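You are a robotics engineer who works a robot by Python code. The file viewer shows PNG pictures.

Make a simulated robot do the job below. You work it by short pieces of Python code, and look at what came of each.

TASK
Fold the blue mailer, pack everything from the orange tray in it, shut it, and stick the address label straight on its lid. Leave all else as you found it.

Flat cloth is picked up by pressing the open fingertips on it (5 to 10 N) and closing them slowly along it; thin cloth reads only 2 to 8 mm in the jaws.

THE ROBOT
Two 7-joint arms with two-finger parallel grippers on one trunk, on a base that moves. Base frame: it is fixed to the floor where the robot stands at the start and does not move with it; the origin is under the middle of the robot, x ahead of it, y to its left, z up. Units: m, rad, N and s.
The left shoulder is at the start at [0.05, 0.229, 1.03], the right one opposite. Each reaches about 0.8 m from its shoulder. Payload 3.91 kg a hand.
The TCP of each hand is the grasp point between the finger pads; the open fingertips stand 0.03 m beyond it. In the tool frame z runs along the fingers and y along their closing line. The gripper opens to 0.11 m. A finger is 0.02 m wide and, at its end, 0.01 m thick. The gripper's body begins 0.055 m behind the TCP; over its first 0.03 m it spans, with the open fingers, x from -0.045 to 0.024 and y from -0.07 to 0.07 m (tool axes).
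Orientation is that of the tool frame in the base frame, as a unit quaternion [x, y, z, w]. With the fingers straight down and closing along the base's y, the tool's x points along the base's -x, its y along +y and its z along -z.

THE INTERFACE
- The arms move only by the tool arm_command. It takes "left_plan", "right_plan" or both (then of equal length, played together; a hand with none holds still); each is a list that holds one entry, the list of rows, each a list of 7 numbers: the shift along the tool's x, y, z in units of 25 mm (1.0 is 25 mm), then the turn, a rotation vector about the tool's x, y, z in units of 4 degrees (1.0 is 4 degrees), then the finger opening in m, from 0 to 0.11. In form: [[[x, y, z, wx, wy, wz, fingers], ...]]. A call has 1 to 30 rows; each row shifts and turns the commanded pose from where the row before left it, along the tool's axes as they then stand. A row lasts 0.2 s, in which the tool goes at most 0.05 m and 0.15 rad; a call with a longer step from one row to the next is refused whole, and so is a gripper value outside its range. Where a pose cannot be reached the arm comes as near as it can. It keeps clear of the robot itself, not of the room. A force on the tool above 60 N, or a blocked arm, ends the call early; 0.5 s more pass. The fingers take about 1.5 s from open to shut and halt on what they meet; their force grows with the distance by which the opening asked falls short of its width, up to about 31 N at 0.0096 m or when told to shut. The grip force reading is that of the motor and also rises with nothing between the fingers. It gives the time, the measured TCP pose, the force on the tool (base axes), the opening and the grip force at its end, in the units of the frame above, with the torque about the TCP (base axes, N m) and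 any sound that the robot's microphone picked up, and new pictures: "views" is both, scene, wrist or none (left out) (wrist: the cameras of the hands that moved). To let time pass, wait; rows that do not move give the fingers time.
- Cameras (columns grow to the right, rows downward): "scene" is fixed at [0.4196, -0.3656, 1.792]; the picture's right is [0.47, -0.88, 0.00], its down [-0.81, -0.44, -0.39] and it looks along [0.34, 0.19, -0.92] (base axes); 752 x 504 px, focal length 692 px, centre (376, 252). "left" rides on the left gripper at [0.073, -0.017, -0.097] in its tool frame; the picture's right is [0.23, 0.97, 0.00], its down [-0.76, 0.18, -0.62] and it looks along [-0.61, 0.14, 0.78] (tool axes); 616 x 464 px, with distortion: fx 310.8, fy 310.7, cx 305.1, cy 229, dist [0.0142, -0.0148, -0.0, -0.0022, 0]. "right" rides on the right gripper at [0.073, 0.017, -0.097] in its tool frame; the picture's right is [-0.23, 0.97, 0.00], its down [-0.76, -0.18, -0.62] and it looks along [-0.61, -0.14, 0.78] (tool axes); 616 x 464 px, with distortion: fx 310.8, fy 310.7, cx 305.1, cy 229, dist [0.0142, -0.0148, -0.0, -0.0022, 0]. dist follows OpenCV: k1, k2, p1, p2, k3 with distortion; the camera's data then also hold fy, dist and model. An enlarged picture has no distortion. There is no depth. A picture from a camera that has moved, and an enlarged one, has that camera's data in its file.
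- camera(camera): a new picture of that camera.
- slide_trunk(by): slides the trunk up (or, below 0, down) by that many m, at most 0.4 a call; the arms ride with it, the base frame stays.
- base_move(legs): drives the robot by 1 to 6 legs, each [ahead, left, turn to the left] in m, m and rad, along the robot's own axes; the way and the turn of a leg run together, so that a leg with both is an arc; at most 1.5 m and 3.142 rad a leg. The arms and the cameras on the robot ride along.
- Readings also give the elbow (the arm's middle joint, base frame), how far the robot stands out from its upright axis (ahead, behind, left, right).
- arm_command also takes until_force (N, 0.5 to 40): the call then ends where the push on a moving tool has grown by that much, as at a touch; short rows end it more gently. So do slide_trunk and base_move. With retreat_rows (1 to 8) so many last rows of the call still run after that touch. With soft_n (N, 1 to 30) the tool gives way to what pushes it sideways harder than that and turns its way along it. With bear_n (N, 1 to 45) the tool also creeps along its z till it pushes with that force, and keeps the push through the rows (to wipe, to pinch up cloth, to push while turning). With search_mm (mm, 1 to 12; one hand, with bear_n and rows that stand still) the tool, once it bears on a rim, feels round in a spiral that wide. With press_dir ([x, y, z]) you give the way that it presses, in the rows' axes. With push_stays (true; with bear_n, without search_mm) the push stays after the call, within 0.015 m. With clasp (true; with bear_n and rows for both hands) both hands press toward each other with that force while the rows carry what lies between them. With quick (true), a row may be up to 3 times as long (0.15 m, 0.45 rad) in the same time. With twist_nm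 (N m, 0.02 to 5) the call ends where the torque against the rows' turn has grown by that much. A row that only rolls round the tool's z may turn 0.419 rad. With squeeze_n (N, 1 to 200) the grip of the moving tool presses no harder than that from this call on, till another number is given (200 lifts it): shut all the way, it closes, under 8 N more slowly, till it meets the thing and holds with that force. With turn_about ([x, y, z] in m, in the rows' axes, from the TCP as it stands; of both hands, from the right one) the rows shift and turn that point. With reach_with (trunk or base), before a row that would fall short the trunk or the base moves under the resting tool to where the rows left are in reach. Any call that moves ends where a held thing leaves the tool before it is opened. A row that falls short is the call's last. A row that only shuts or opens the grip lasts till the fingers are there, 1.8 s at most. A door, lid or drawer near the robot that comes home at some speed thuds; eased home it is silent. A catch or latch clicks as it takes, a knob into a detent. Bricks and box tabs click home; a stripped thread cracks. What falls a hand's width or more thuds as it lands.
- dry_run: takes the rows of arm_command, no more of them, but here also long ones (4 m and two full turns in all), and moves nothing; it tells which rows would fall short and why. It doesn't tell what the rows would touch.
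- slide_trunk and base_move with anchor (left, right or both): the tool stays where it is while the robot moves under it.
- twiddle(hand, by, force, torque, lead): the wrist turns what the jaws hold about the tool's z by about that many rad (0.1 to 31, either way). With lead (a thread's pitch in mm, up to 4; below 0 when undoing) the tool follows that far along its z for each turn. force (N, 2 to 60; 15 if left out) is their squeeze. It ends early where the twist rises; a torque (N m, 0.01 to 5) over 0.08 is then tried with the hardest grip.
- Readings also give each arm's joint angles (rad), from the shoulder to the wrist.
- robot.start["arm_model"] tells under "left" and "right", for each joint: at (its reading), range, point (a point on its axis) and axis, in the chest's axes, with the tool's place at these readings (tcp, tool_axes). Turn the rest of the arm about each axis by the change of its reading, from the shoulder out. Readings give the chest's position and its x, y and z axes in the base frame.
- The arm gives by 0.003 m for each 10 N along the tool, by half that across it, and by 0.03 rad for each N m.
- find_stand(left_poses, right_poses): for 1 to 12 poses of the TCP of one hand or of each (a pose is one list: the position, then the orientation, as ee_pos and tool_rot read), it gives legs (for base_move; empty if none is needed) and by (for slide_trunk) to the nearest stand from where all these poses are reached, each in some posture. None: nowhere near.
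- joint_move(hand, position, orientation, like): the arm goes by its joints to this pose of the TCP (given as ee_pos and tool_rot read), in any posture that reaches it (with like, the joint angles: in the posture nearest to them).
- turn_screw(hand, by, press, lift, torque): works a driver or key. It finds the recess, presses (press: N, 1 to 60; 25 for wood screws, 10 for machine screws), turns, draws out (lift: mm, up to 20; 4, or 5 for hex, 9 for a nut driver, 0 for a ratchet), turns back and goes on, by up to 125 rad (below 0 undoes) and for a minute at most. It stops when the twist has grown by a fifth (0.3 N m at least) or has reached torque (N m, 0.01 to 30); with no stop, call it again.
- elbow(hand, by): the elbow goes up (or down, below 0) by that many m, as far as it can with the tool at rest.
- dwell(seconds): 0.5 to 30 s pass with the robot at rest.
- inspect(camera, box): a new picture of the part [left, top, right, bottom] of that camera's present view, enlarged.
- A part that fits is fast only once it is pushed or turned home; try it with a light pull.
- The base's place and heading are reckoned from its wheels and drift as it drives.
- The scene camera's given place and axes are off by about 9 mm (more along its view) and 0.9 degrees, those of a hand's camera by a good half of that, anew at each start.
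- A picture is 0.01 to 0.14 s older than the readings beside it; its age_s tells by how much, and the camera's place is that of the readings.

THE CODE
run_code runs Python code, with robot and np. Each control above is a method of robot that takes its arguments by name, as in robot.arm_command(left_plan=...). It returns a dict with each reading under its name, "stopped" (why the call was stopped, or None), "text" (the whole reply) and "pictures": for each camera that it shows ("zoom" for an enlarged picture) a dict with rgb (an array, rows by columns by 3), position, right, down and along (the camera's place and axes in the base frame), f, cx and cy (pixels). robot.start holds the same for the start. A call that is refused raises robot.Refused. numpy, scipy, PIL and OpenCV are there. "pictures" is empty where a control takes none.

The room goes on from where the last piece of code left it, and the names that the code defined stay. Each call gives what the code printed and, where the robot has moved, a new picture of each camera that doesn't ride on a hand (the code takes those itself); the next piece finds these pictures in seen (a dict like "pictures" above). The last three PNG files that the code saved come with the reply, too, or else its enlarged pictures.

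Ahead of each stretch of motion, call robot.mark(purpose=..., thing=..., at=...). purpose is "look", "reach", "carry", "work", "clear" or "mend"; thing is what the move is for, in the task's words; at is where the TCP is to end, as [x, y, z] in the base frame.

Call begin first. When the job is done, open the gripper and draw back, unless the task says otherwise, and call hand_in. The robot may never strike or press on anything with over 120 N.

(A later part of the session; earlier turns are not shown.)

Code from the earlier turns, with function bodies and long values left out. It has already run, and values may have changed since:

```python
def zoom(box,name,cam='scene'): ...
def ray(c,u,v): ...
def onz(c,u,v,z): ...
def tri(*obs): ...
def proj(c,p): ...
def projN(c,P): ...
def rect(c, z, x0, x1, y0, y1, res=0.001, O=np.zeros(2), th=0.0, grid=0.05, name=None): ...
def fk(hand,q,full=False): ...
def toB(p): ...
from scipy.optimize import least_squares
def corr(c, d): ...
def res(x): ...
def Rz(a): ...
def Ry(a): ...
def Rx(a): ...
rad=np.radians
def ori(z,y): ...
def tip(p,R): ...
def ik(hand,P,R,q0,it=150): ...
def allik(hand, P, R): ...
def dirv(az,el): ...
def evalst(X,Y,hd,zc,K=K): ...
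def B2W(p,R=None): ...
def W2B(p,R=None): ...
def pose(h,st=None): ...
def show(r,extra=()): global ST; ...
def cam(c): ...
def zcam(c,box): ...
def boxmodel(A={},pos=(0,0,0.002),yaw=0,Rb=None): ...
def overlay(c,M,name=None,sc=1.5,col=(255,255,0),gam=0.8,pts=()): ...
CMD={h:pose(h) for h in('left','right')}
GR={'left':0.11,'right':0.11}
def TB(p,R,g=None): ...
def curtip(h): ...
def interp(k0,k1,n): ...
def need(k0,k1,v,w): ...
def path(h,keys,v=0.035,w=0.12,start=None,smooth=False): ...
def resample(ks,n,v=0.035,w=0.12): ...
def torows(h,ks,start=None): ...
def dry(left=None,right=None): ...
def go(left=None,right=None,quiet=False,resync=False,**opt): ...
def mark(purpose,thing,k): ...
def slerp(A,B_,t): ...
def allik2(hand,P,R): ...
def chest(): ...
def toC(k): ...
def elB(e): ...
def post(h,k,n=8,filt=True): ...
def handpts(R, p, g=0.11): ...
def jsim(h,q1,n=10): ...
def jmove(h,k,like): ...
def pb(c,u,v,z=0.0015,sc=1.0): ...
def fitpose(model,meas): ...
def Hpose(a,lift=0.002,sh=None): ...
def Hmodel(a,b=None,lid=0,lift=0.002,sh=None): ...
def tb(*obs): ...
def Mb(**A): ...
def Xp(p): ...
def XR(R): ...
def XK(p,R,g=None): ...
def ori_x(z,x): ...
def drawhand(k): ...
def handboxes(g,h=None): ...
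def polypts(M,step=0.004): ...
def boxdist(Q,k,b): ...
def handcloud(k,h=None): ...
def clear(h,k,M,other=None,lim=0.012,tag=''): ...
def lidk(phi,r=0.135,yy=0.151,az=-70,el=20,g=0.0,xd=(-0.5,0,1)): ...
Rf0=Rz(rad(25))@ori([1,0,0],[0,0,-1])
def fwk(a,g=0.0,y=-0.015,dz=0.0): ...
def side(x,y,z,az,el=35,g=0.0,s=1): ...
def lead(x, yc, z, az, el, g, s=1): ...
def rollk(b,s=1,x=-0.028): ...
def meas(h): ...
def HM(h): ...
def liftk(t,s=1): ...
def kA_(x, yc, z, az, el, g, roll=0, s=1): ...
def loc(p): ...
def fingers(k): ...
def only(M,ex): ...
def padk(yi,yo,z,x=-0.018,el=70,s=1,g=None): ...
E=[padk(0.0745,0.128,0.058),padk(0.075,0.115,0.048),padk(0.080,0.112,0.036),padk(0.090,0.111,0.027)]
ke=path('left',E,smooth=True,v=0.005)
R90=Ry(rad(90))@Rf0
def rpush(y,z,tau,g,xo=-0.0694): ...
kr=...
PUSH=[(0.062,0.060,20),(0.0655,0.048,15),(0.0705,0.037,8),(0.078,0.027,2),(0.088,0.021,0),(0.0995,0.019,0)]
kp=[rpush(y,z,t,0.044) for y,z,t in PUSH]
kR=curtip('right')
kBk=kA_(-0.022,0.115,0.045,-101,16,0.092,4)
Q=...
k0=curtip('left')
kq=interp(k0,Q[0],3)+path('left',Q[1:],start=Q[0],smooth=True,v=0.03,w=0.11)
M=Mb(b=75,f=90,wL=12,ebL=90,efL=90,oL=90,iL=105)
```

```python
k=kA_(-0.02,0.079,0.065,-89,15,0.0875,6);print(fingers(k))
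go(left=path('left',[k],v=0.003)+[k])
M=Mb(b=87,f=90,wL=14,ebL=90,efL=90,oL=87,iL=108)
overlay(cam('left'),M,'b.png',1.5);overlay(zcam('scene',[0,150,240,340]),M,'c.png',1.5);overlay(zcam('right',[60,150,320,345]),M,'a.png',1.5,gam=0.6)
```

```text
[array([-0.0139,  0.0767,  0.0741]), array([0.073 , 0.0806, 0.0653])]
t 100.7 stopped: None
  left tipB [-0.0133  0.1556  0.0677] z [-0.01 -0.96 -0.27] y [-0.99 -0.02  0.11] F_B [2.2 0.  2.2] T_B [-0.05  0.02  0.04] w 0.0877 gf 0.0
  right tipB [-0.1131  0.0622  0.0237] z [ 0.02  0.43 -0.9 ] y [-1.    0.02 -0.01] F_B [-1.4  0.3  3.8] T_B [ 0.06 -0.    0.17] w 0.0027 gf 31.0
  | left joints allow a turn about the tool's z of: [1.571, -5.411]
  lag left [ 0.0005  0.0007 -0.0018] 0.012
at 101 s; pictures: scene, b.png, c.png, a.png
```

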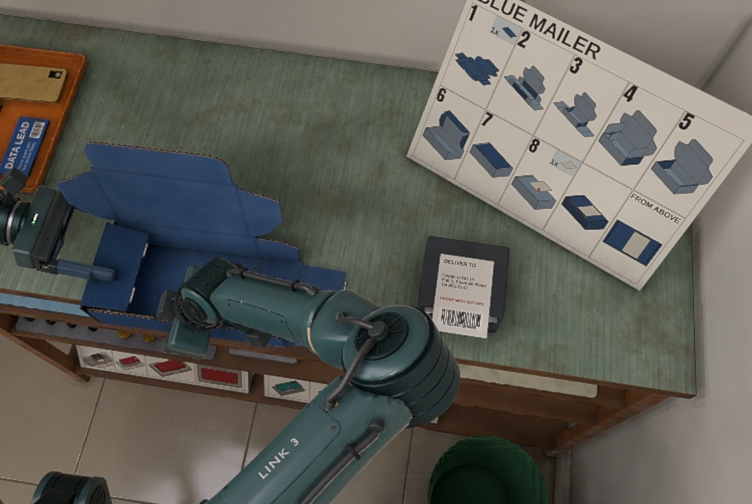

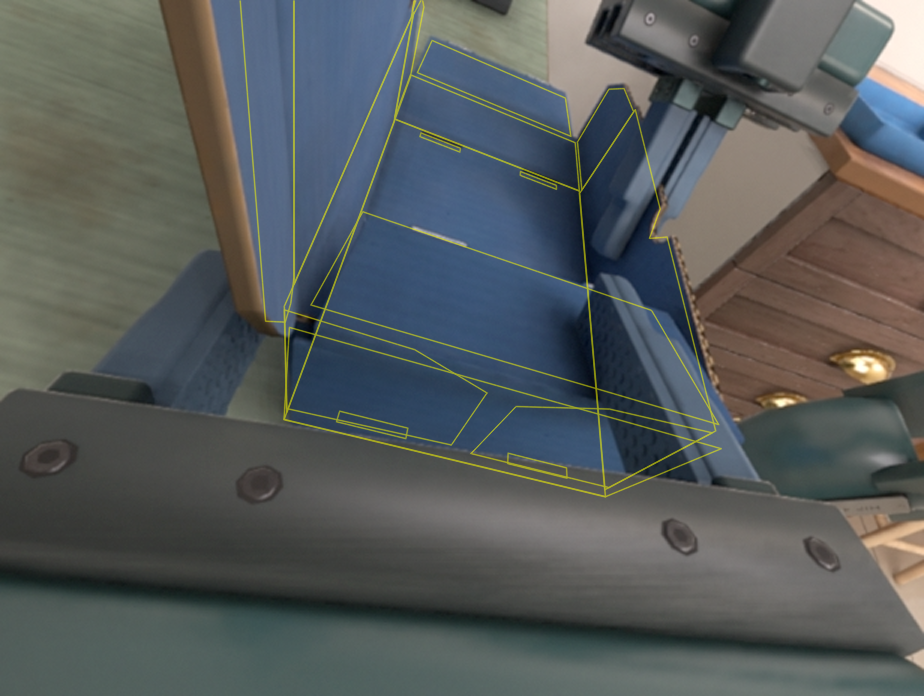

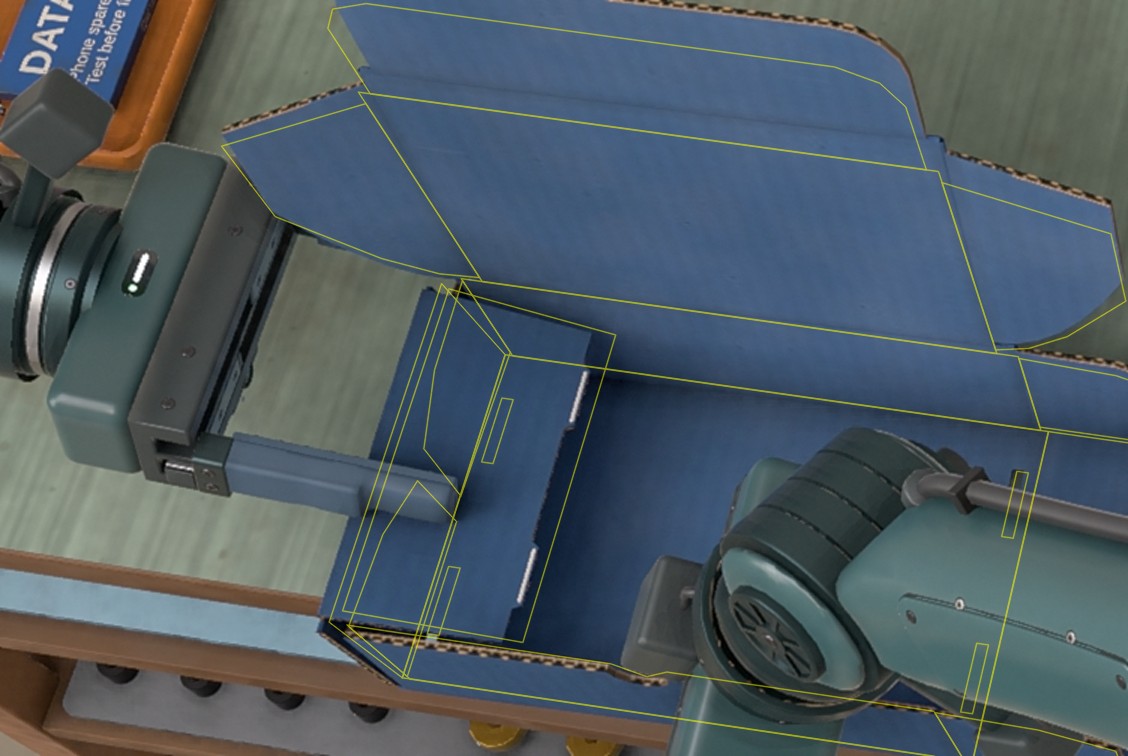

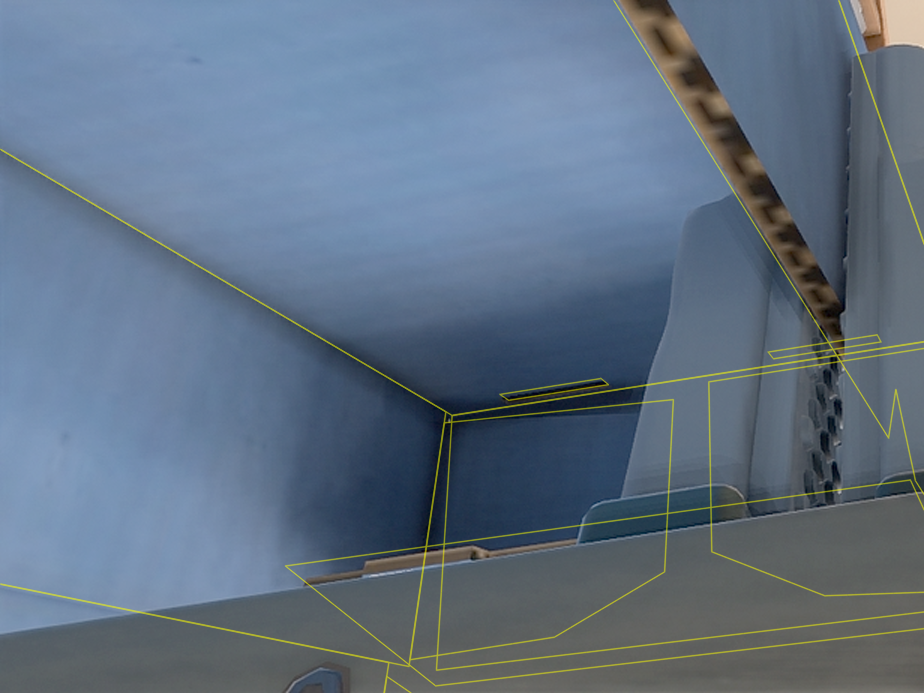

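```python
k0=curtip('right');k1=TB(k0[0],k0[1],0.028)
kr=interp(k0,k1,2)+path('right',[rpush(0.008,0.052,12,0.055,-0.086),rpush(0.03,0.069,20,0.06,-0.085),rpush(0.060,0.064,20,0.06,-0.085)],start=k1,smooth=True,v=0.02)
mark('mend','blue mailer',kr[-1]);go(right=kr)
M=Mb(b=85,f=77,wL=14,ebL=90,efL=90,oL=84,iL=110)
overlay(cam('left'),M,'b.png',1.5);overlay(zcam('scene',[0,150,240,340]),M,'c.png',1.5);overlay(cam('right'),M,'a.png',1.5,gam=0.6)
```

```text
t 103.2 stopped: None
  left tipB [-0.0122  0.1544  0.0677] z [-0.02 -0.96 -0.26] y [-0.99 -0.01  0.11] F_B [ 1.2 -0.   2.1] T_B [-0.06  0.07  0.03] w 0.0878 gf 0.7
  right tipB [-0.1019  0.1292  0.0477] z [ 0.32  0.41 -0.85] y [-0.94  0.03 -0.34] F_B [0.  0.1 0. ] T_B [-0.01  0.    0.  ] w 0.0597 gf 0.1
  | right joints allow a turn about the tool's z of: [4.014, -4.014]
  lag right [-0.0009 -0.0003 -0.0021] 0.006
at 103 s; pictures: scene, b.png, c.png, a.png
```

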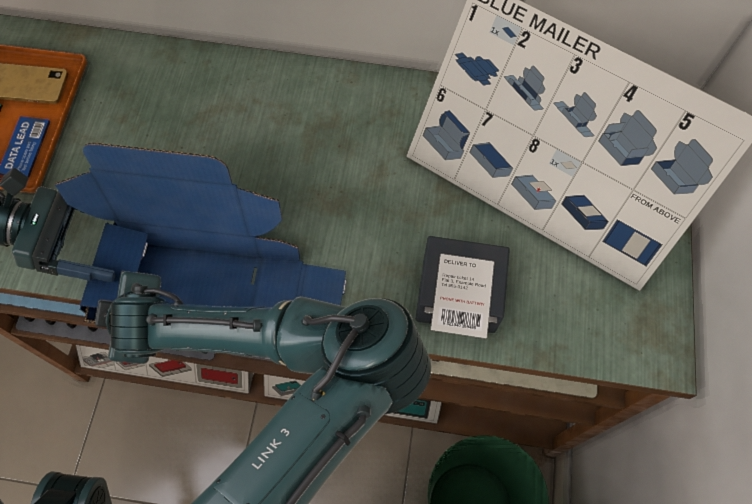

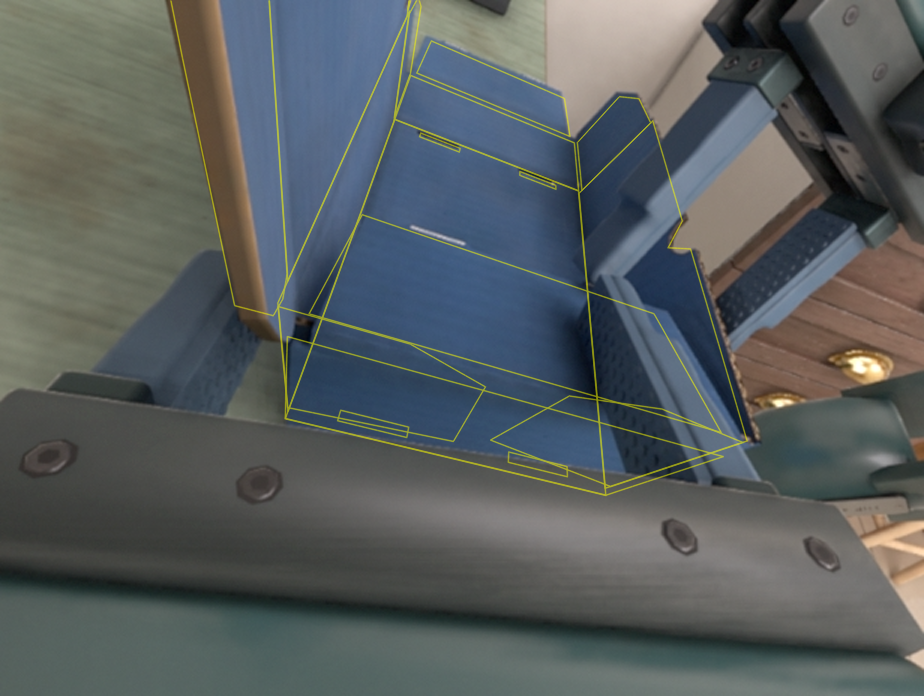

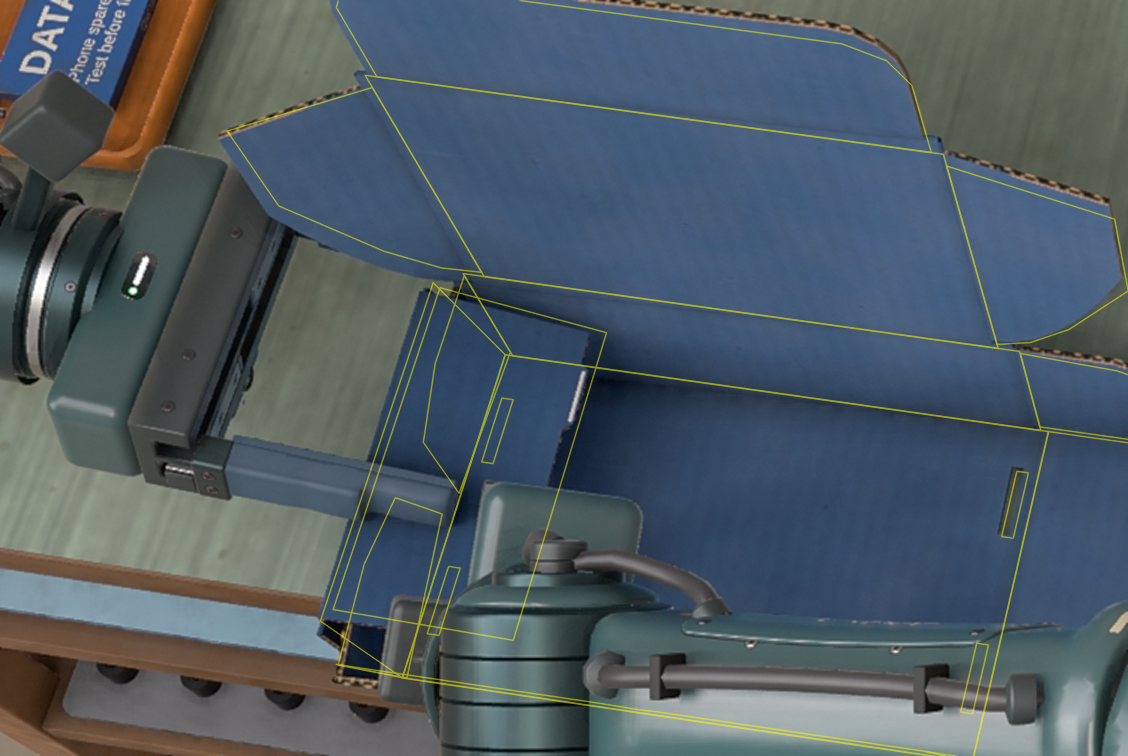

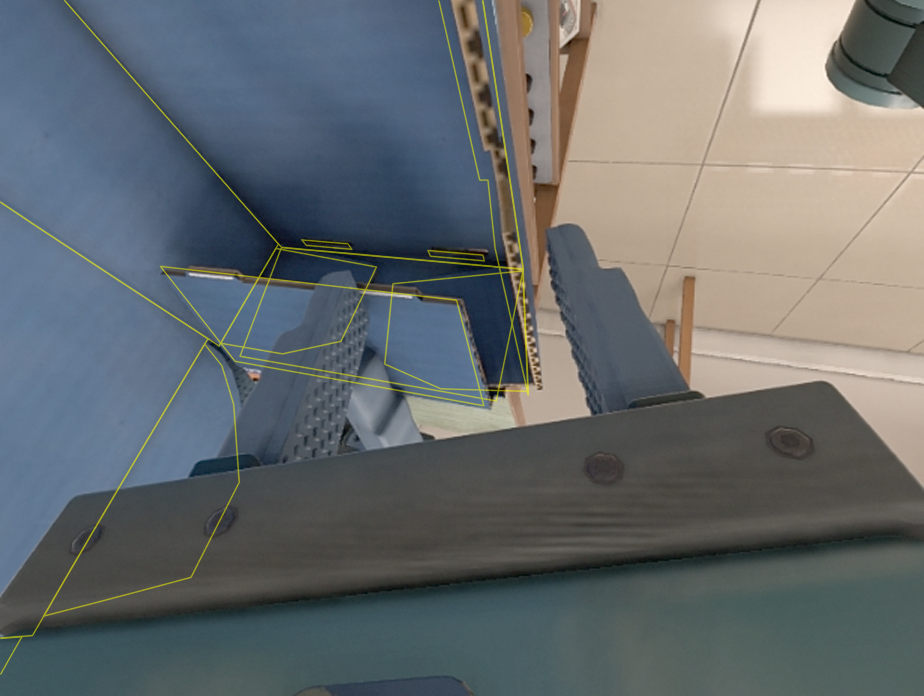

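```python
CMD['right']=pose('right');CMD['left']=pose('left')
k=rpush(0.064,0.058,20,0.045,-0.070)
go(right=path('right',[k],v=0.003)+[k])
kl=path('left',[kA_(-0.021,0.095,0.075,-96,16,0.089,6),kA_(-0.022,0.124,0.077,-106,16,0.094,6),kA_(-0.022,0.124,0.052,-106,16,0.094,2),kA_(-0.022,0.1135,0.051,-102,16,0.092,1)],smooth=True,v=0.008)
dry(left=kl)
M=Mb(b=87,f=88,wL=14,ebL=90,efL=90,oL=86,iL=112)
for k in kl[::2]+kl[-1:]: clear('left',k,M,curtip('right'),lim=0.006,tag=str(fingers(k)))
overlay(cam('left'),M,'b.png',1.5);overlay(cam('right'),M,'a.png',1.5,gam=0.6)
```

```text
t 104.4 stopped: None
  left tipB [-0.0125  0.1549  0.0673] z [-0.01 -0.96 -0.27] y [-0.99 -0.02  0.1 ] F_B [3.8 1.5 0. ] T_B [ 0.04 -0.07  0.12] w 0.0882 gf 2.3
  right tipB [-0.0932  0.1324  0.0453] z [ 0.32  0.41 -0.85] y [-0.94  0.03 -0.34] F_B [-5.4 -2.4  3.2] T_B [ 0.02  0.16 -0.03] w 0.0459 gf 3.8
  | right joints allow a turn about the tool's z of: [4.014, -4.014]
dry: every row is in reach
[array([-0.0137,  0.0833,  0.0776]), array([0.074 , 0.0824, 0.0682])] bench 46 | f1-iL 5, f2-b 4, f2-lid 4, f2-ebL 4, f2-wL 4, g1-iL 4, g2-b 4, g2-ebL 4, g2-wL 6
[array([-0.0159,  0.1006,  0.0845]), array([0.0734, 0.0889, 0.0754])] bench 54 | f2-b 4, f2-lid 3, f2-wL 4
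[array([-0.0171,  0.1186,  0.08  ]), array([0.0735, 0.0957, 0.0721])] bench 51 | f2-b 4, f2-lid 3, f2-ebL 6, f2-wL 3
[array([-0.0175,  0.1185,  0.064 ]), array([0.073 , 0.0945, 0.0604])] bench 41 | f1-oL 6, f2-b 3, f2-lid 3, f2-ebL 6, f2-wL 4
[array([-0.0175,  0.1098,  0.0605]), array([0.0726, 0.0911, 0.059 ])] bench 40 | f1-oL -3, f1-iL 1, f2-b 3, f2-lid 2, f2-ebL 6, f2-wL 4
at 104 s; pictures: scene, b.png, a.png
```

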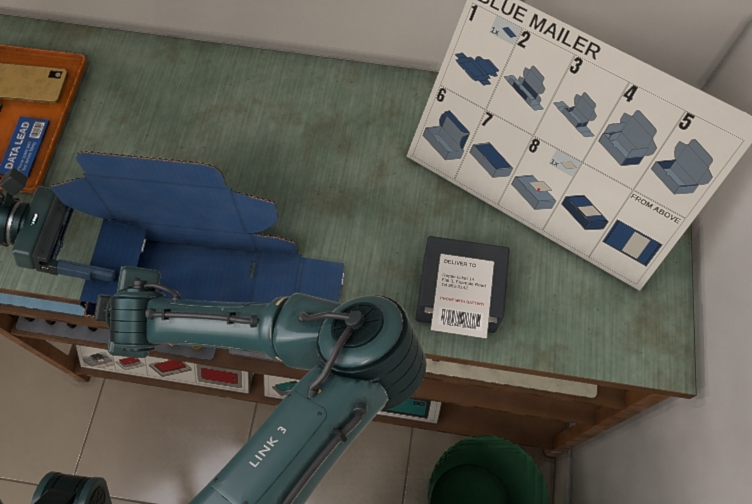

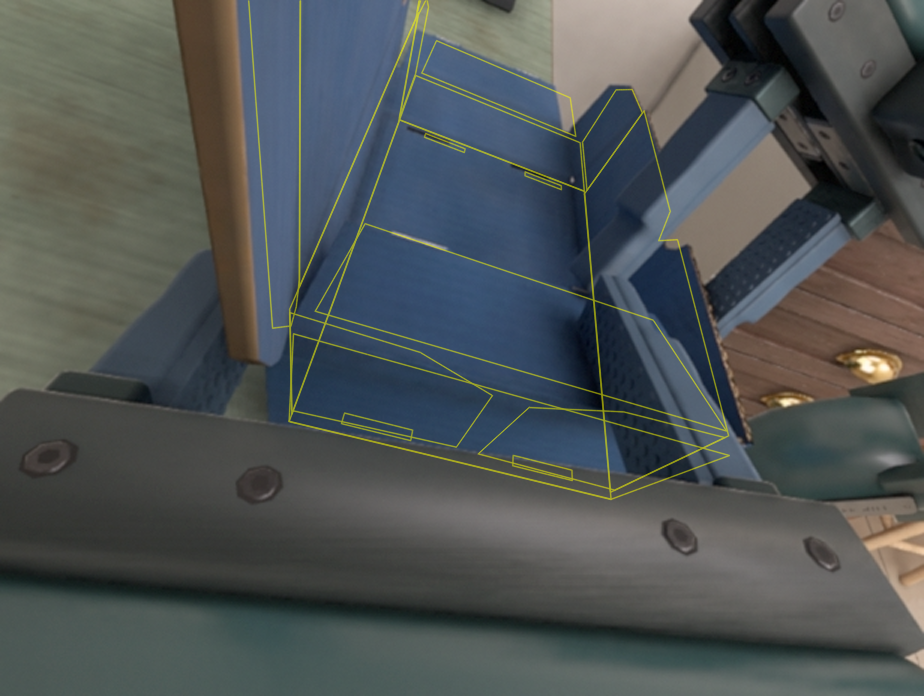

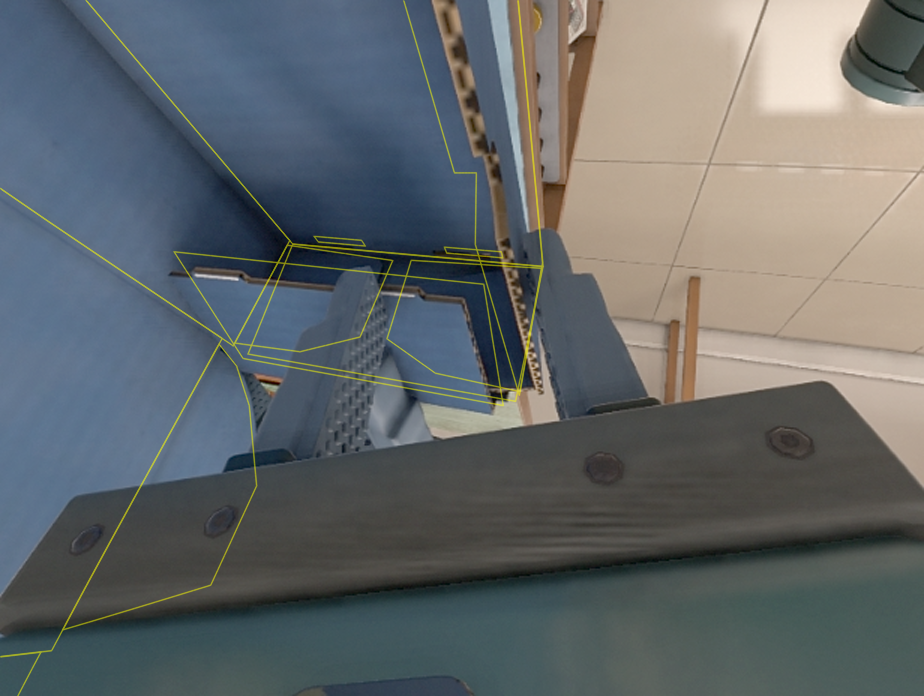

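```python
Sz=zcam('scene',[60,170,360,340]);Lc=cam('left');Rc=cam('right')
BP=dict(pos=(-0.0375,0.077,0.0015),yaw=-0.7)
M=Mb(b=91,f=76,wL=14,ebL=90,efL=90,oL=83,iL=115)
overlay(Sz,M,'a.png',1.5);overlay(Lc,M,'b.png',1.5);overlay(Rc,M,'c.png',1.5,gam=0.6);print(fingers(meas('left')),fingers(meas('right')))
```

```text
[array([-0.0198,  0.0767,  0.0718]), array([0.0678, 0.0798, 0.0627])] [array([-0.0779,  0.0552,  0.0375]), array([-0.0348,  0.0542,  0.0532])]
at 104 s; pictures: a.png, b.png, c.png
```

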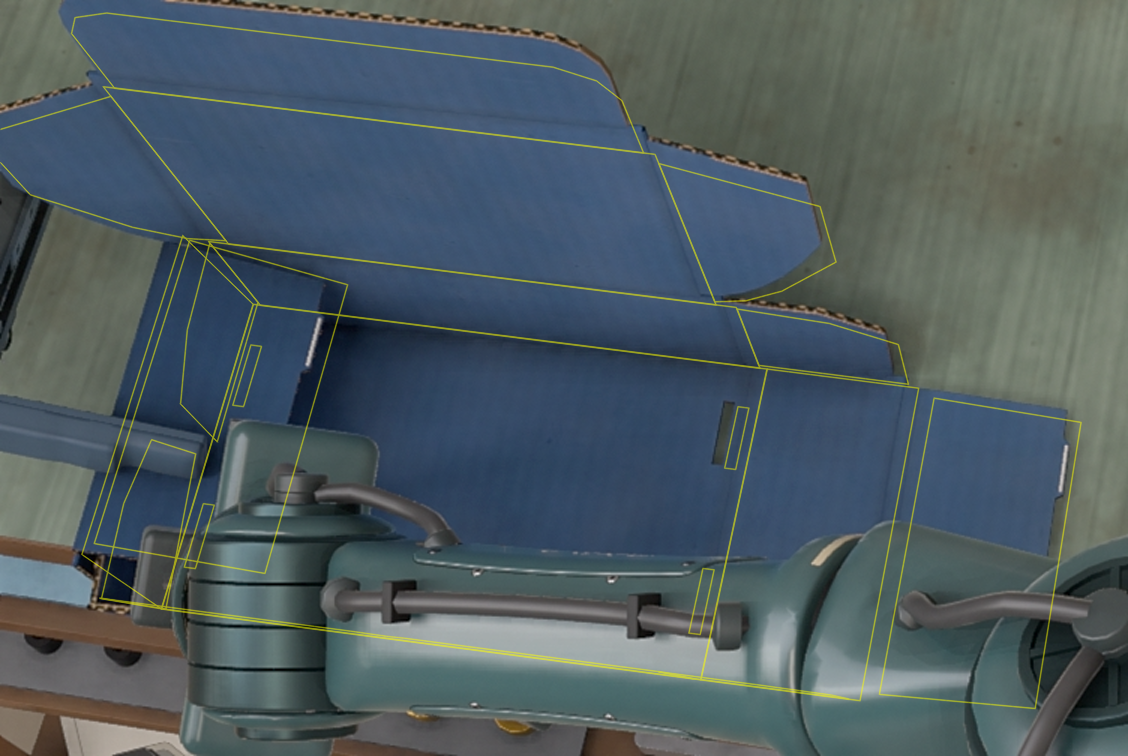

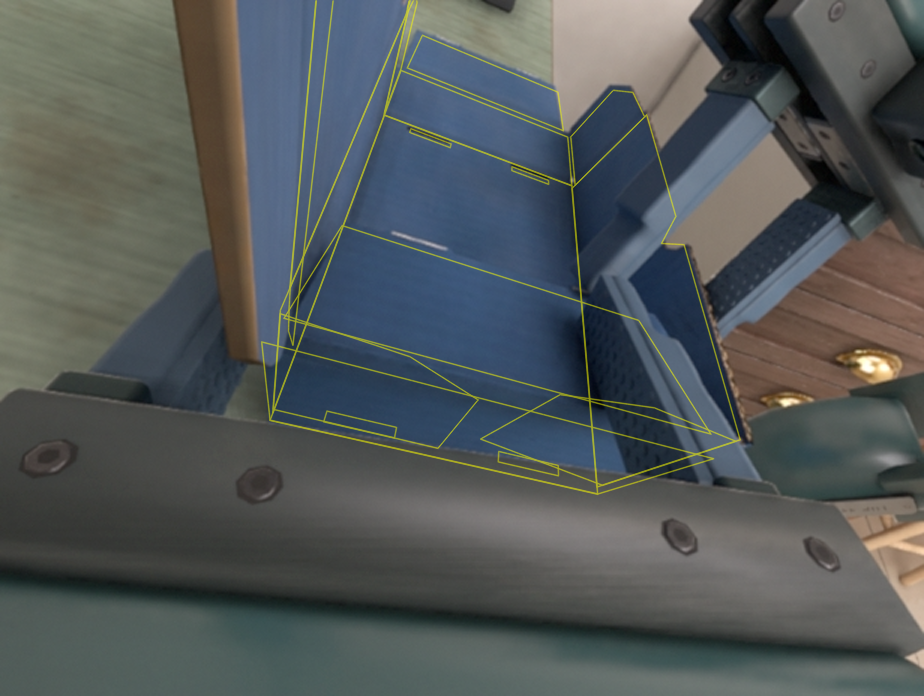

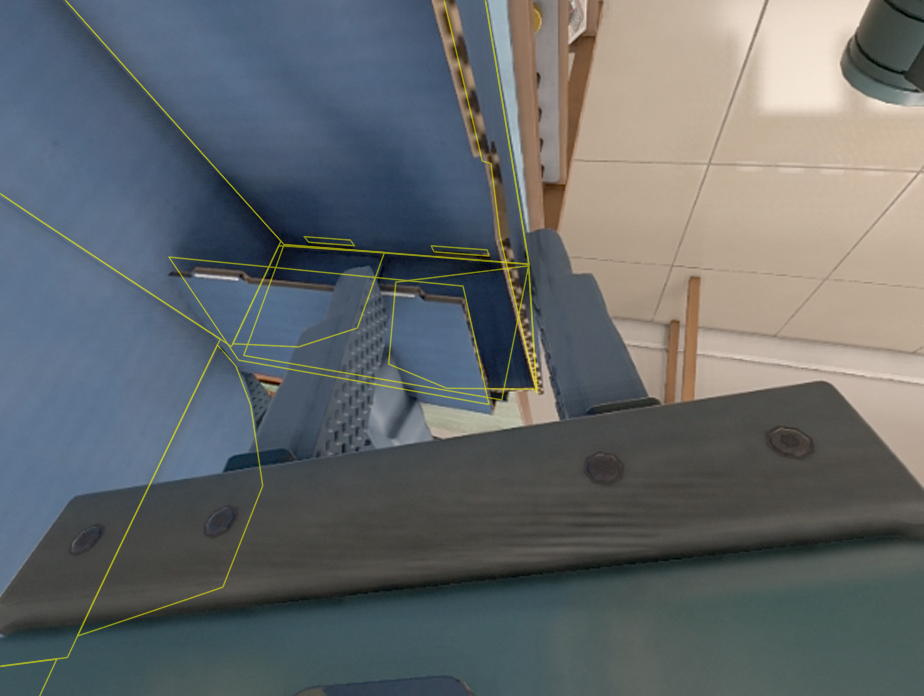

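```python
BP=dict(pos=(-0.0375,0.079,0.0015),yaw=-0.7)
CMD['right']=pose('right');CMD['left']=pose('left')
print(fingers(curtip('right')))
k1=rpush(0.061,0.0635,12,0.047,-0.081);k2=rpush(0.061,0.0625,10,0.036,-0.0700)
kr=path('right',[k1],v=0.004,w=0.05)+path('right',[k2],start=k1,v=0.002)+[k2]
kl0=curtip('left');kl=[TB(kl0[0]+[0.001,0,0.002],kl0[1],0.090)]*len(kr)
go(right=kr,left=kl)
Sz=zcam('scene',[60,170,360,340]);Lc=cam('left');Rc=cam('right')
M=Mb(b=88,f=88,wL=14,ebL=90,efL=90,oL=83,iL=108)
overlay(Sz,M,'a.png',1.5);overlay(Lc,M,'b.png',1.5);overlay(Rc,M,'c.png',1.5,gam=0.6);print(fingers(meas('left')),fingers(meas('right')))
```

```text
[array([-0.0775,  0.0532,  0.0377]), array([-0.0352,  0.0522,  0.053 ])]
t 106.1 stopped: None
  left tipB [-0.0123  0.1561  0.0693] z [-0.01 -0.96 -0.26] y [-0.99 -0.02  0.1 ] F_B [3.  0.7 0.2] T_B [-0.03 -0.01  0.05] w 0.0899 gf 1.5
  right tipB [-0.0876  0.1326  0.0568] z [ 0.16  0.42 -0.89] y [-0.98  0.01 -0.17] F_B [-2.5 -1.1 -0.3] T_B [-0.    0.05  0.01] w 0.0361 gf 0.9
  | left joints allow a turn about the tool's z of: [1.571, -5.411]
  | right joints allow a turn about the tool's z of: [3.316, -3.142]
  lag right [0.0016 0.0011 0.0016] 0.006
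[array([-0.0204,  0.0761,  0.0738]), array([0.069 , 0.0788, 0.0647])] [array([-0.0686,  0.0529,  0.0536]), array([-0.033 ,  0.0531,  0.0599])]
at 106 s; pictures: scene, a.png, b.png, c.png
```

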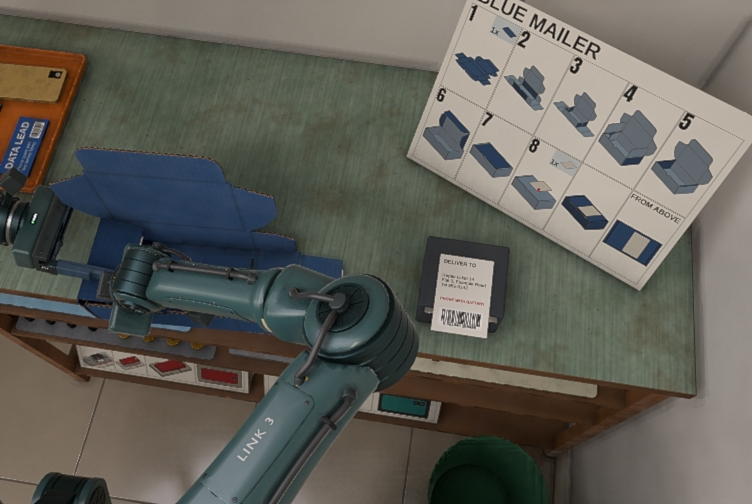

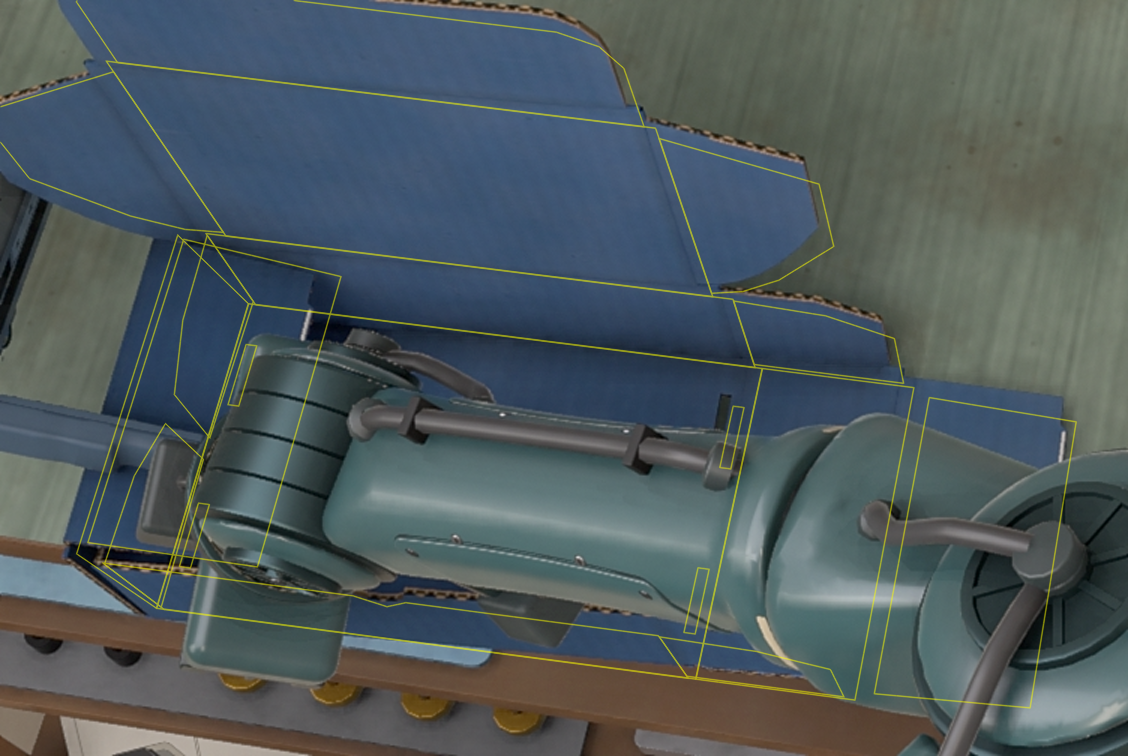

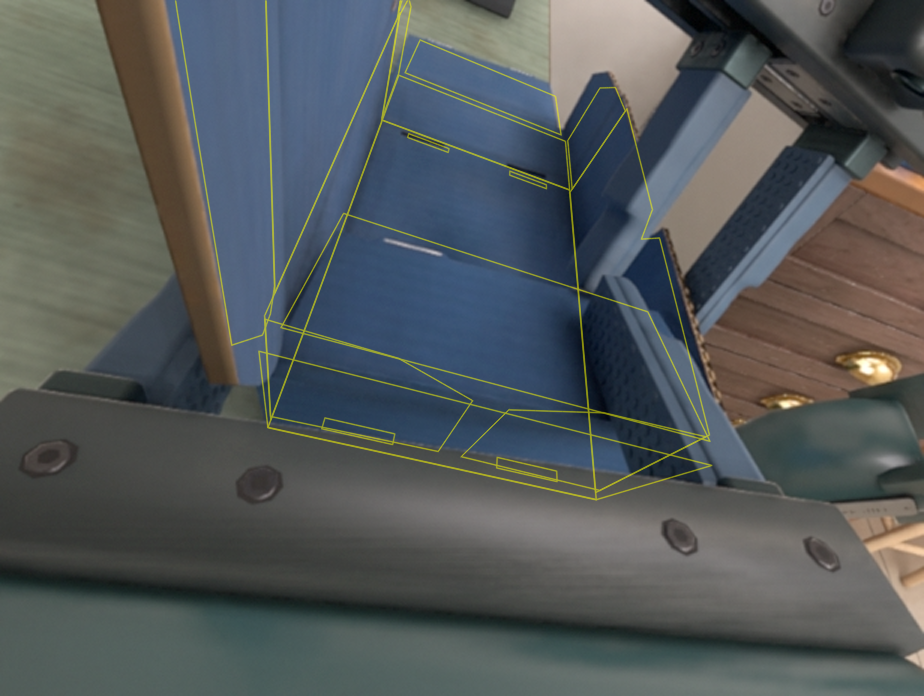

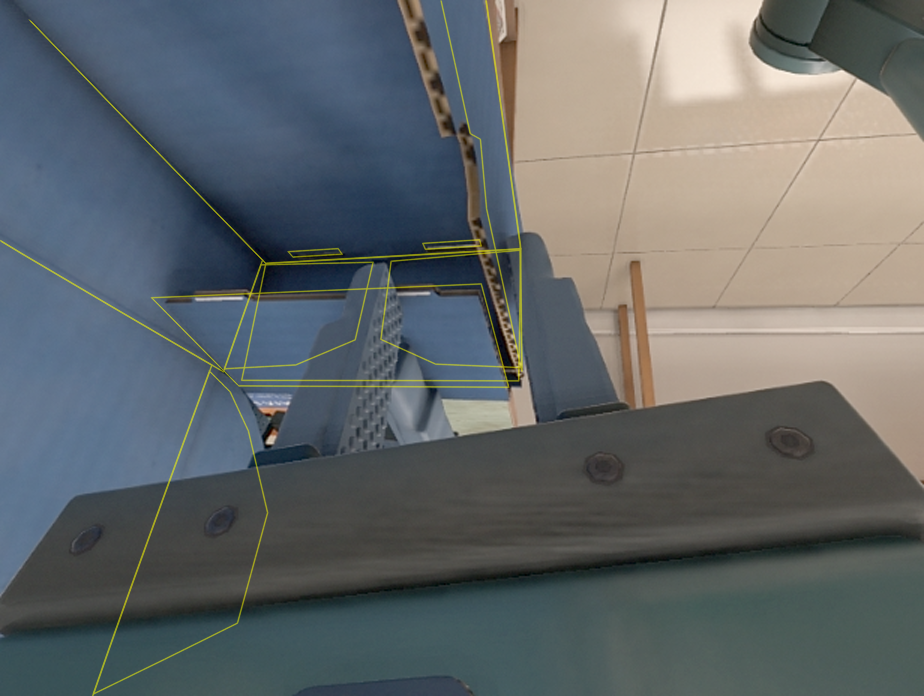

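```python
def vpt(M,n,i):
    P=M[n]
    if i=='c': return P.mean(0)
    if isinstance(i,tuple): return P[i[0]]*(1-i[2])+P[i[1]]*i[2]
    return P[i]
def fitbox(obs,A,free,tilt=True,sc=1.5,sig=2.0):
    def mk(x): return boxmodel({**A,**dict(zip(free,x[6:]))},pos=x[:3],Rb=Rz(rad(x[5]))@Ry(rad(x[4]))@Rx(rad(x[3])))
    x0=np.r_[BP['pos'],0,0,BP['yaw'],[A[k] for k in free]]
    def res(x):
        M=mk(x);r=[]
        for c,n,i,uv in obs: r+=list((((proj(c,B2W(vpt(M,n,i)))+.5)*sc-.5)-uv)/sig)
        w=1 if tilt else 30
        r+=[(x[2]-0.001)/0.005*w,x[3]/3*w,x[4]/3*w]+list((x[6:]-x0[6:])/20)
        return np.array(r)
    s=least_squares(res,x0,x_scale=np.r_[.01,.01,.01,np.ones(len(x0)-3)*3],loss='soft_l1');x=s.x
    print('pos',x[:3].round(4),'roll,pitch,yaw',x[3:6].round(1),{k:round(float(v),1) for k,v in zip(free,x[6:])},'res px',(np.hypot(s.fun[0:2*len(obs):2],s.fun[1:2*len(obs):2])*sig).round(0))
    return x,mk(x)
obs=[(Sz,'slotR1',(1,2,.5),(726,394)),(Sz,'iR',2,(1062,397)),(Sz,'iL',1,(153,238)),(Sz,'iL',0,(66,543)),(Sz,'iL',2,(314,277)),(Sz,'f',2,(101,572)),
(Lc,'slotR1','c',(422,136)),(Lc,'slotR-1','c',(526,170)),(Lc,'iR',2,(411,33)),(Lc,'iR',3,(549,80)),(Lc,'f',3,(665,230)),
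(Rc,'iL',2,(162,300)),(Rc,'iL',3,(480,292)),(Rc,'f',2,(521,378)),(Rc,'f',5,(446,136))]
x,M=fitbox(obs,dict(b=88,f=88,wL=14,ebL=90,efL=90,oL=83,iL=108),['f','oL','iL'])
overlay(Sz,M,'a.png',1.5);overlay(Lc,M,'b.png',1.5);overlay(Rc,M,'c.png',1.5,gam=0.6);
```

```text
pos [-0.0363  0.0797  0.004 ] roll,pitch,yaw [-0.5  1.3  1.2] {'f': 88.3, 'oL': 76.0, 'iL': 118.6} res px [ 8. 10.  3.  2.  1. 10.  2.  2.  2.  4.  6. 17.  4.  2. 12.]
at 106 s; pictures: a.png, b.png, c.png
```

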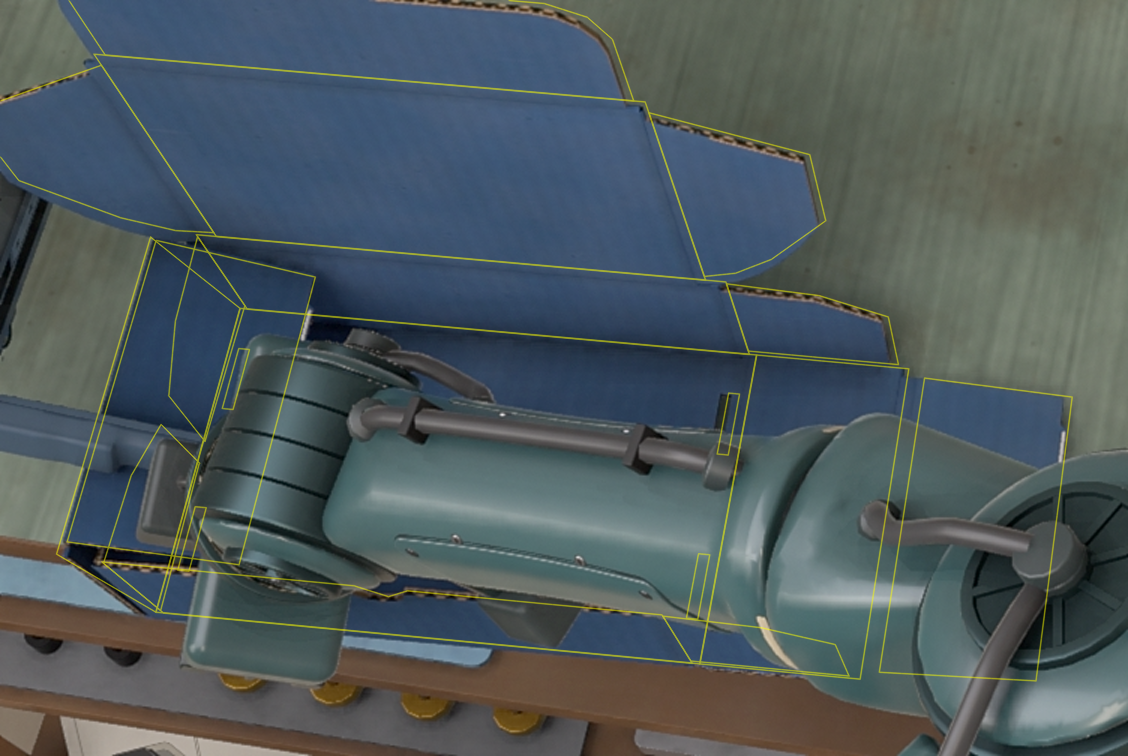

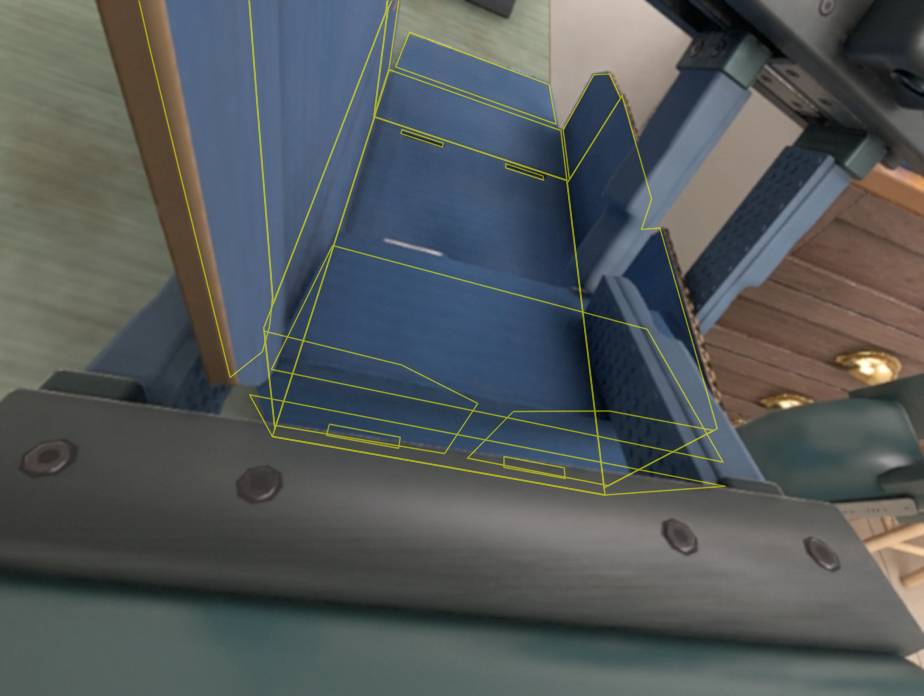

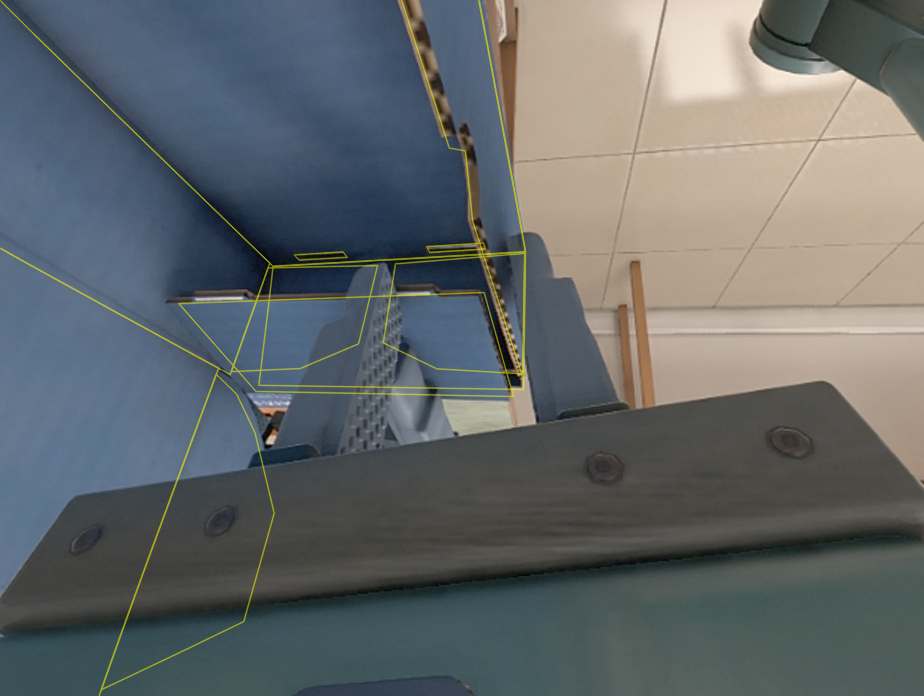

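```python
BP=dict(pos=(-0.0363,0.0808,0.0015),yaw=0.8)
CMD['right']=pose('right');CMD['left']=pose('left')
print(fingers(curtip('left')),fingers(curtip('right')))
kl=path('left',[kA_(-0.024,0.097,0.069,-95,16,0.090,6),kA_(-0.024,0.112,0.078,-104,16,0.093,6),kA_(-0.024,0.133,0.079,-110,16,0.098,6),kA_(-0.024,0.133,0.054,-110,16,0.098,2),kA_(-0.024,0.1135,0.052,-102,16,0.093,1)],smooth=True,v=0.006)
k2=rpush(0.078,0.0605,9,0.037,-0.0700)
kr=interp(curtip('right'),k2,4)
dry(left=kl,right=kr)
M=Mb(b=88,f=88,wL=14,ebL=90,efL=90,oL=77,iL=117)
for i in list(range(0,len(kl),2))+[len(kl)-1]: clear('left',kl[i],M,kr[min(i,3)],lim=0.006,tag=str(fingers(kl[i])))
print(fingers(k2))
```

```text
[array([-0.0197,  0.0748,  0.0738]), array([0.0698, 0.0752, 0.0647])] [array([-0.0683,  0.0529,  0.0537]), array([-0.0329,  0.0522,  0.0599])]
dry: every row is in reach
[array([-0.0192,  0.0812,  0.0753]), array([0.0703, 0.0797, 0.0662])] bench 44 | f2-b 1, f2-lid 1, f2-ebL 2, f2-wL 2, g1-iL 6, g2-b 2, g2-lid 3, g2-ebL 2, g2-wL 3, g2-oL 6
[array([-0.0185,  0.0945,  0.0792]), array([0.0712, 0.0874, 0.0701])] bench 49 | f2-b 2, f2-lid 2, f2-ebL 4, f2-wL 3
[array([-0.0189,  0.1096,  0.0863]), array([0.0719, 0.0898, 0.0769])] bench 56 | f2-b 4, f2-lid 3, f2-wL 4
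[array([-0.0193,  0.1254,  0.0855]), array([0.073 , 0.0962, 0.0763])] bench 56 | f2-b 5, f2-lid 4, f2-wL 4
[array([-0.0197,  0.1284,  0.0727]), array([0.0728, 0.0966, 0.0669])] bench 47 | f2-b 4, f2-lid 4, f2-wL 4
[array([-0.0198,  0.1188,  0.0626]), array([0.0721, 0.0934, 0.0602])] bench 41 | f1-oL -3, f1-iL 1, f2-b 3, f2-lid 3, f2-wL 4
[array([-0.0195,  0.1098,  0.0615]), array([0.0715, 0.0909, 0.06  ])] bench 41 | f1-oL -5, f1-iL -5, f2-b 3, f2-lid 2, f2-ebL 6, f2-wL 4
[array([-0.07  ,  0.0689,  0.0505]), array([-0.0335,  0.0689,  0.0563])]
at 106 s; pictures: scene
```

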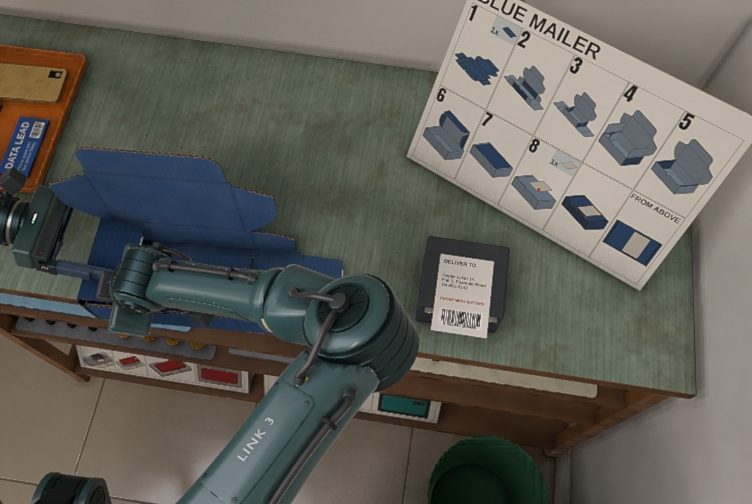

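```python
k1=kA_(-0.022,0.106,0.0735,-108,16,0.0945,6);print(fingers(k1))
kl=interp(curtip('left'),k1,7)
k2=rpush(0.076,0.0615,9,0.037,-0.0700)
kr=interp(curtip('right'),k2,6)
mark('mend','blue mailer',k2);go(left=kl,right=kr)
Sz=zcam('scene',[60,170,360,340]);Lc=cam('left');Rc=cam('right')
M=Mb(b=88,f=88,wL=14,ebL=90,efL=90,oL=77,iL=120)
overlay(Sz,M,'a.png',1.5);overlay(Lc,M,'b.png',1.5);overlay(Rc,M,'c.png',1.5,gam=0.6);print(fingers(meas('left')),fingers(meas('right')))
```

```text
[array([-0.0171,  0.1017,  0.0826]), array([0.0731, 0.0752, 0.0731])]
t 108.6 stopped: None
  left tipB [-0.012   0.1669  0.0785] z [-0.29 -0.92 -0.28] y [-0.96  0.27  0.11] F_B [ 0.8  0.2 -0.3] T_B [ 0.04 -0.01  0.09] w 0.094 gf 0.6
  right tipB [-0.0883  0.1455  0.0534] z [ 0.14  0.42 -0.89] y [-0.99 -0.01 -0.16] F_B [-1.2  0.5 -0.3] T_B [ 0.03 -0.    0.  ] w 0.0359 gf 1.3
  | left joints allow a turn about the tool's z of: [1.222, -5.236]
  | right joints allow a turn about the tool's z of: [3.316, -2.793]
  lag left [-0.0024 -0.0028  0.0008] 0.006
[array([-0.0193,  0.099 ,  0.0835]), array([0.0703, 0.0725, 0.0736])] [array([-0.0688,  0.0655,  0.0505]), array([-0.0334,  0.0653,  0.0563])]
at 109 s; pictures: scene, a.png, b.png, c.png
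```

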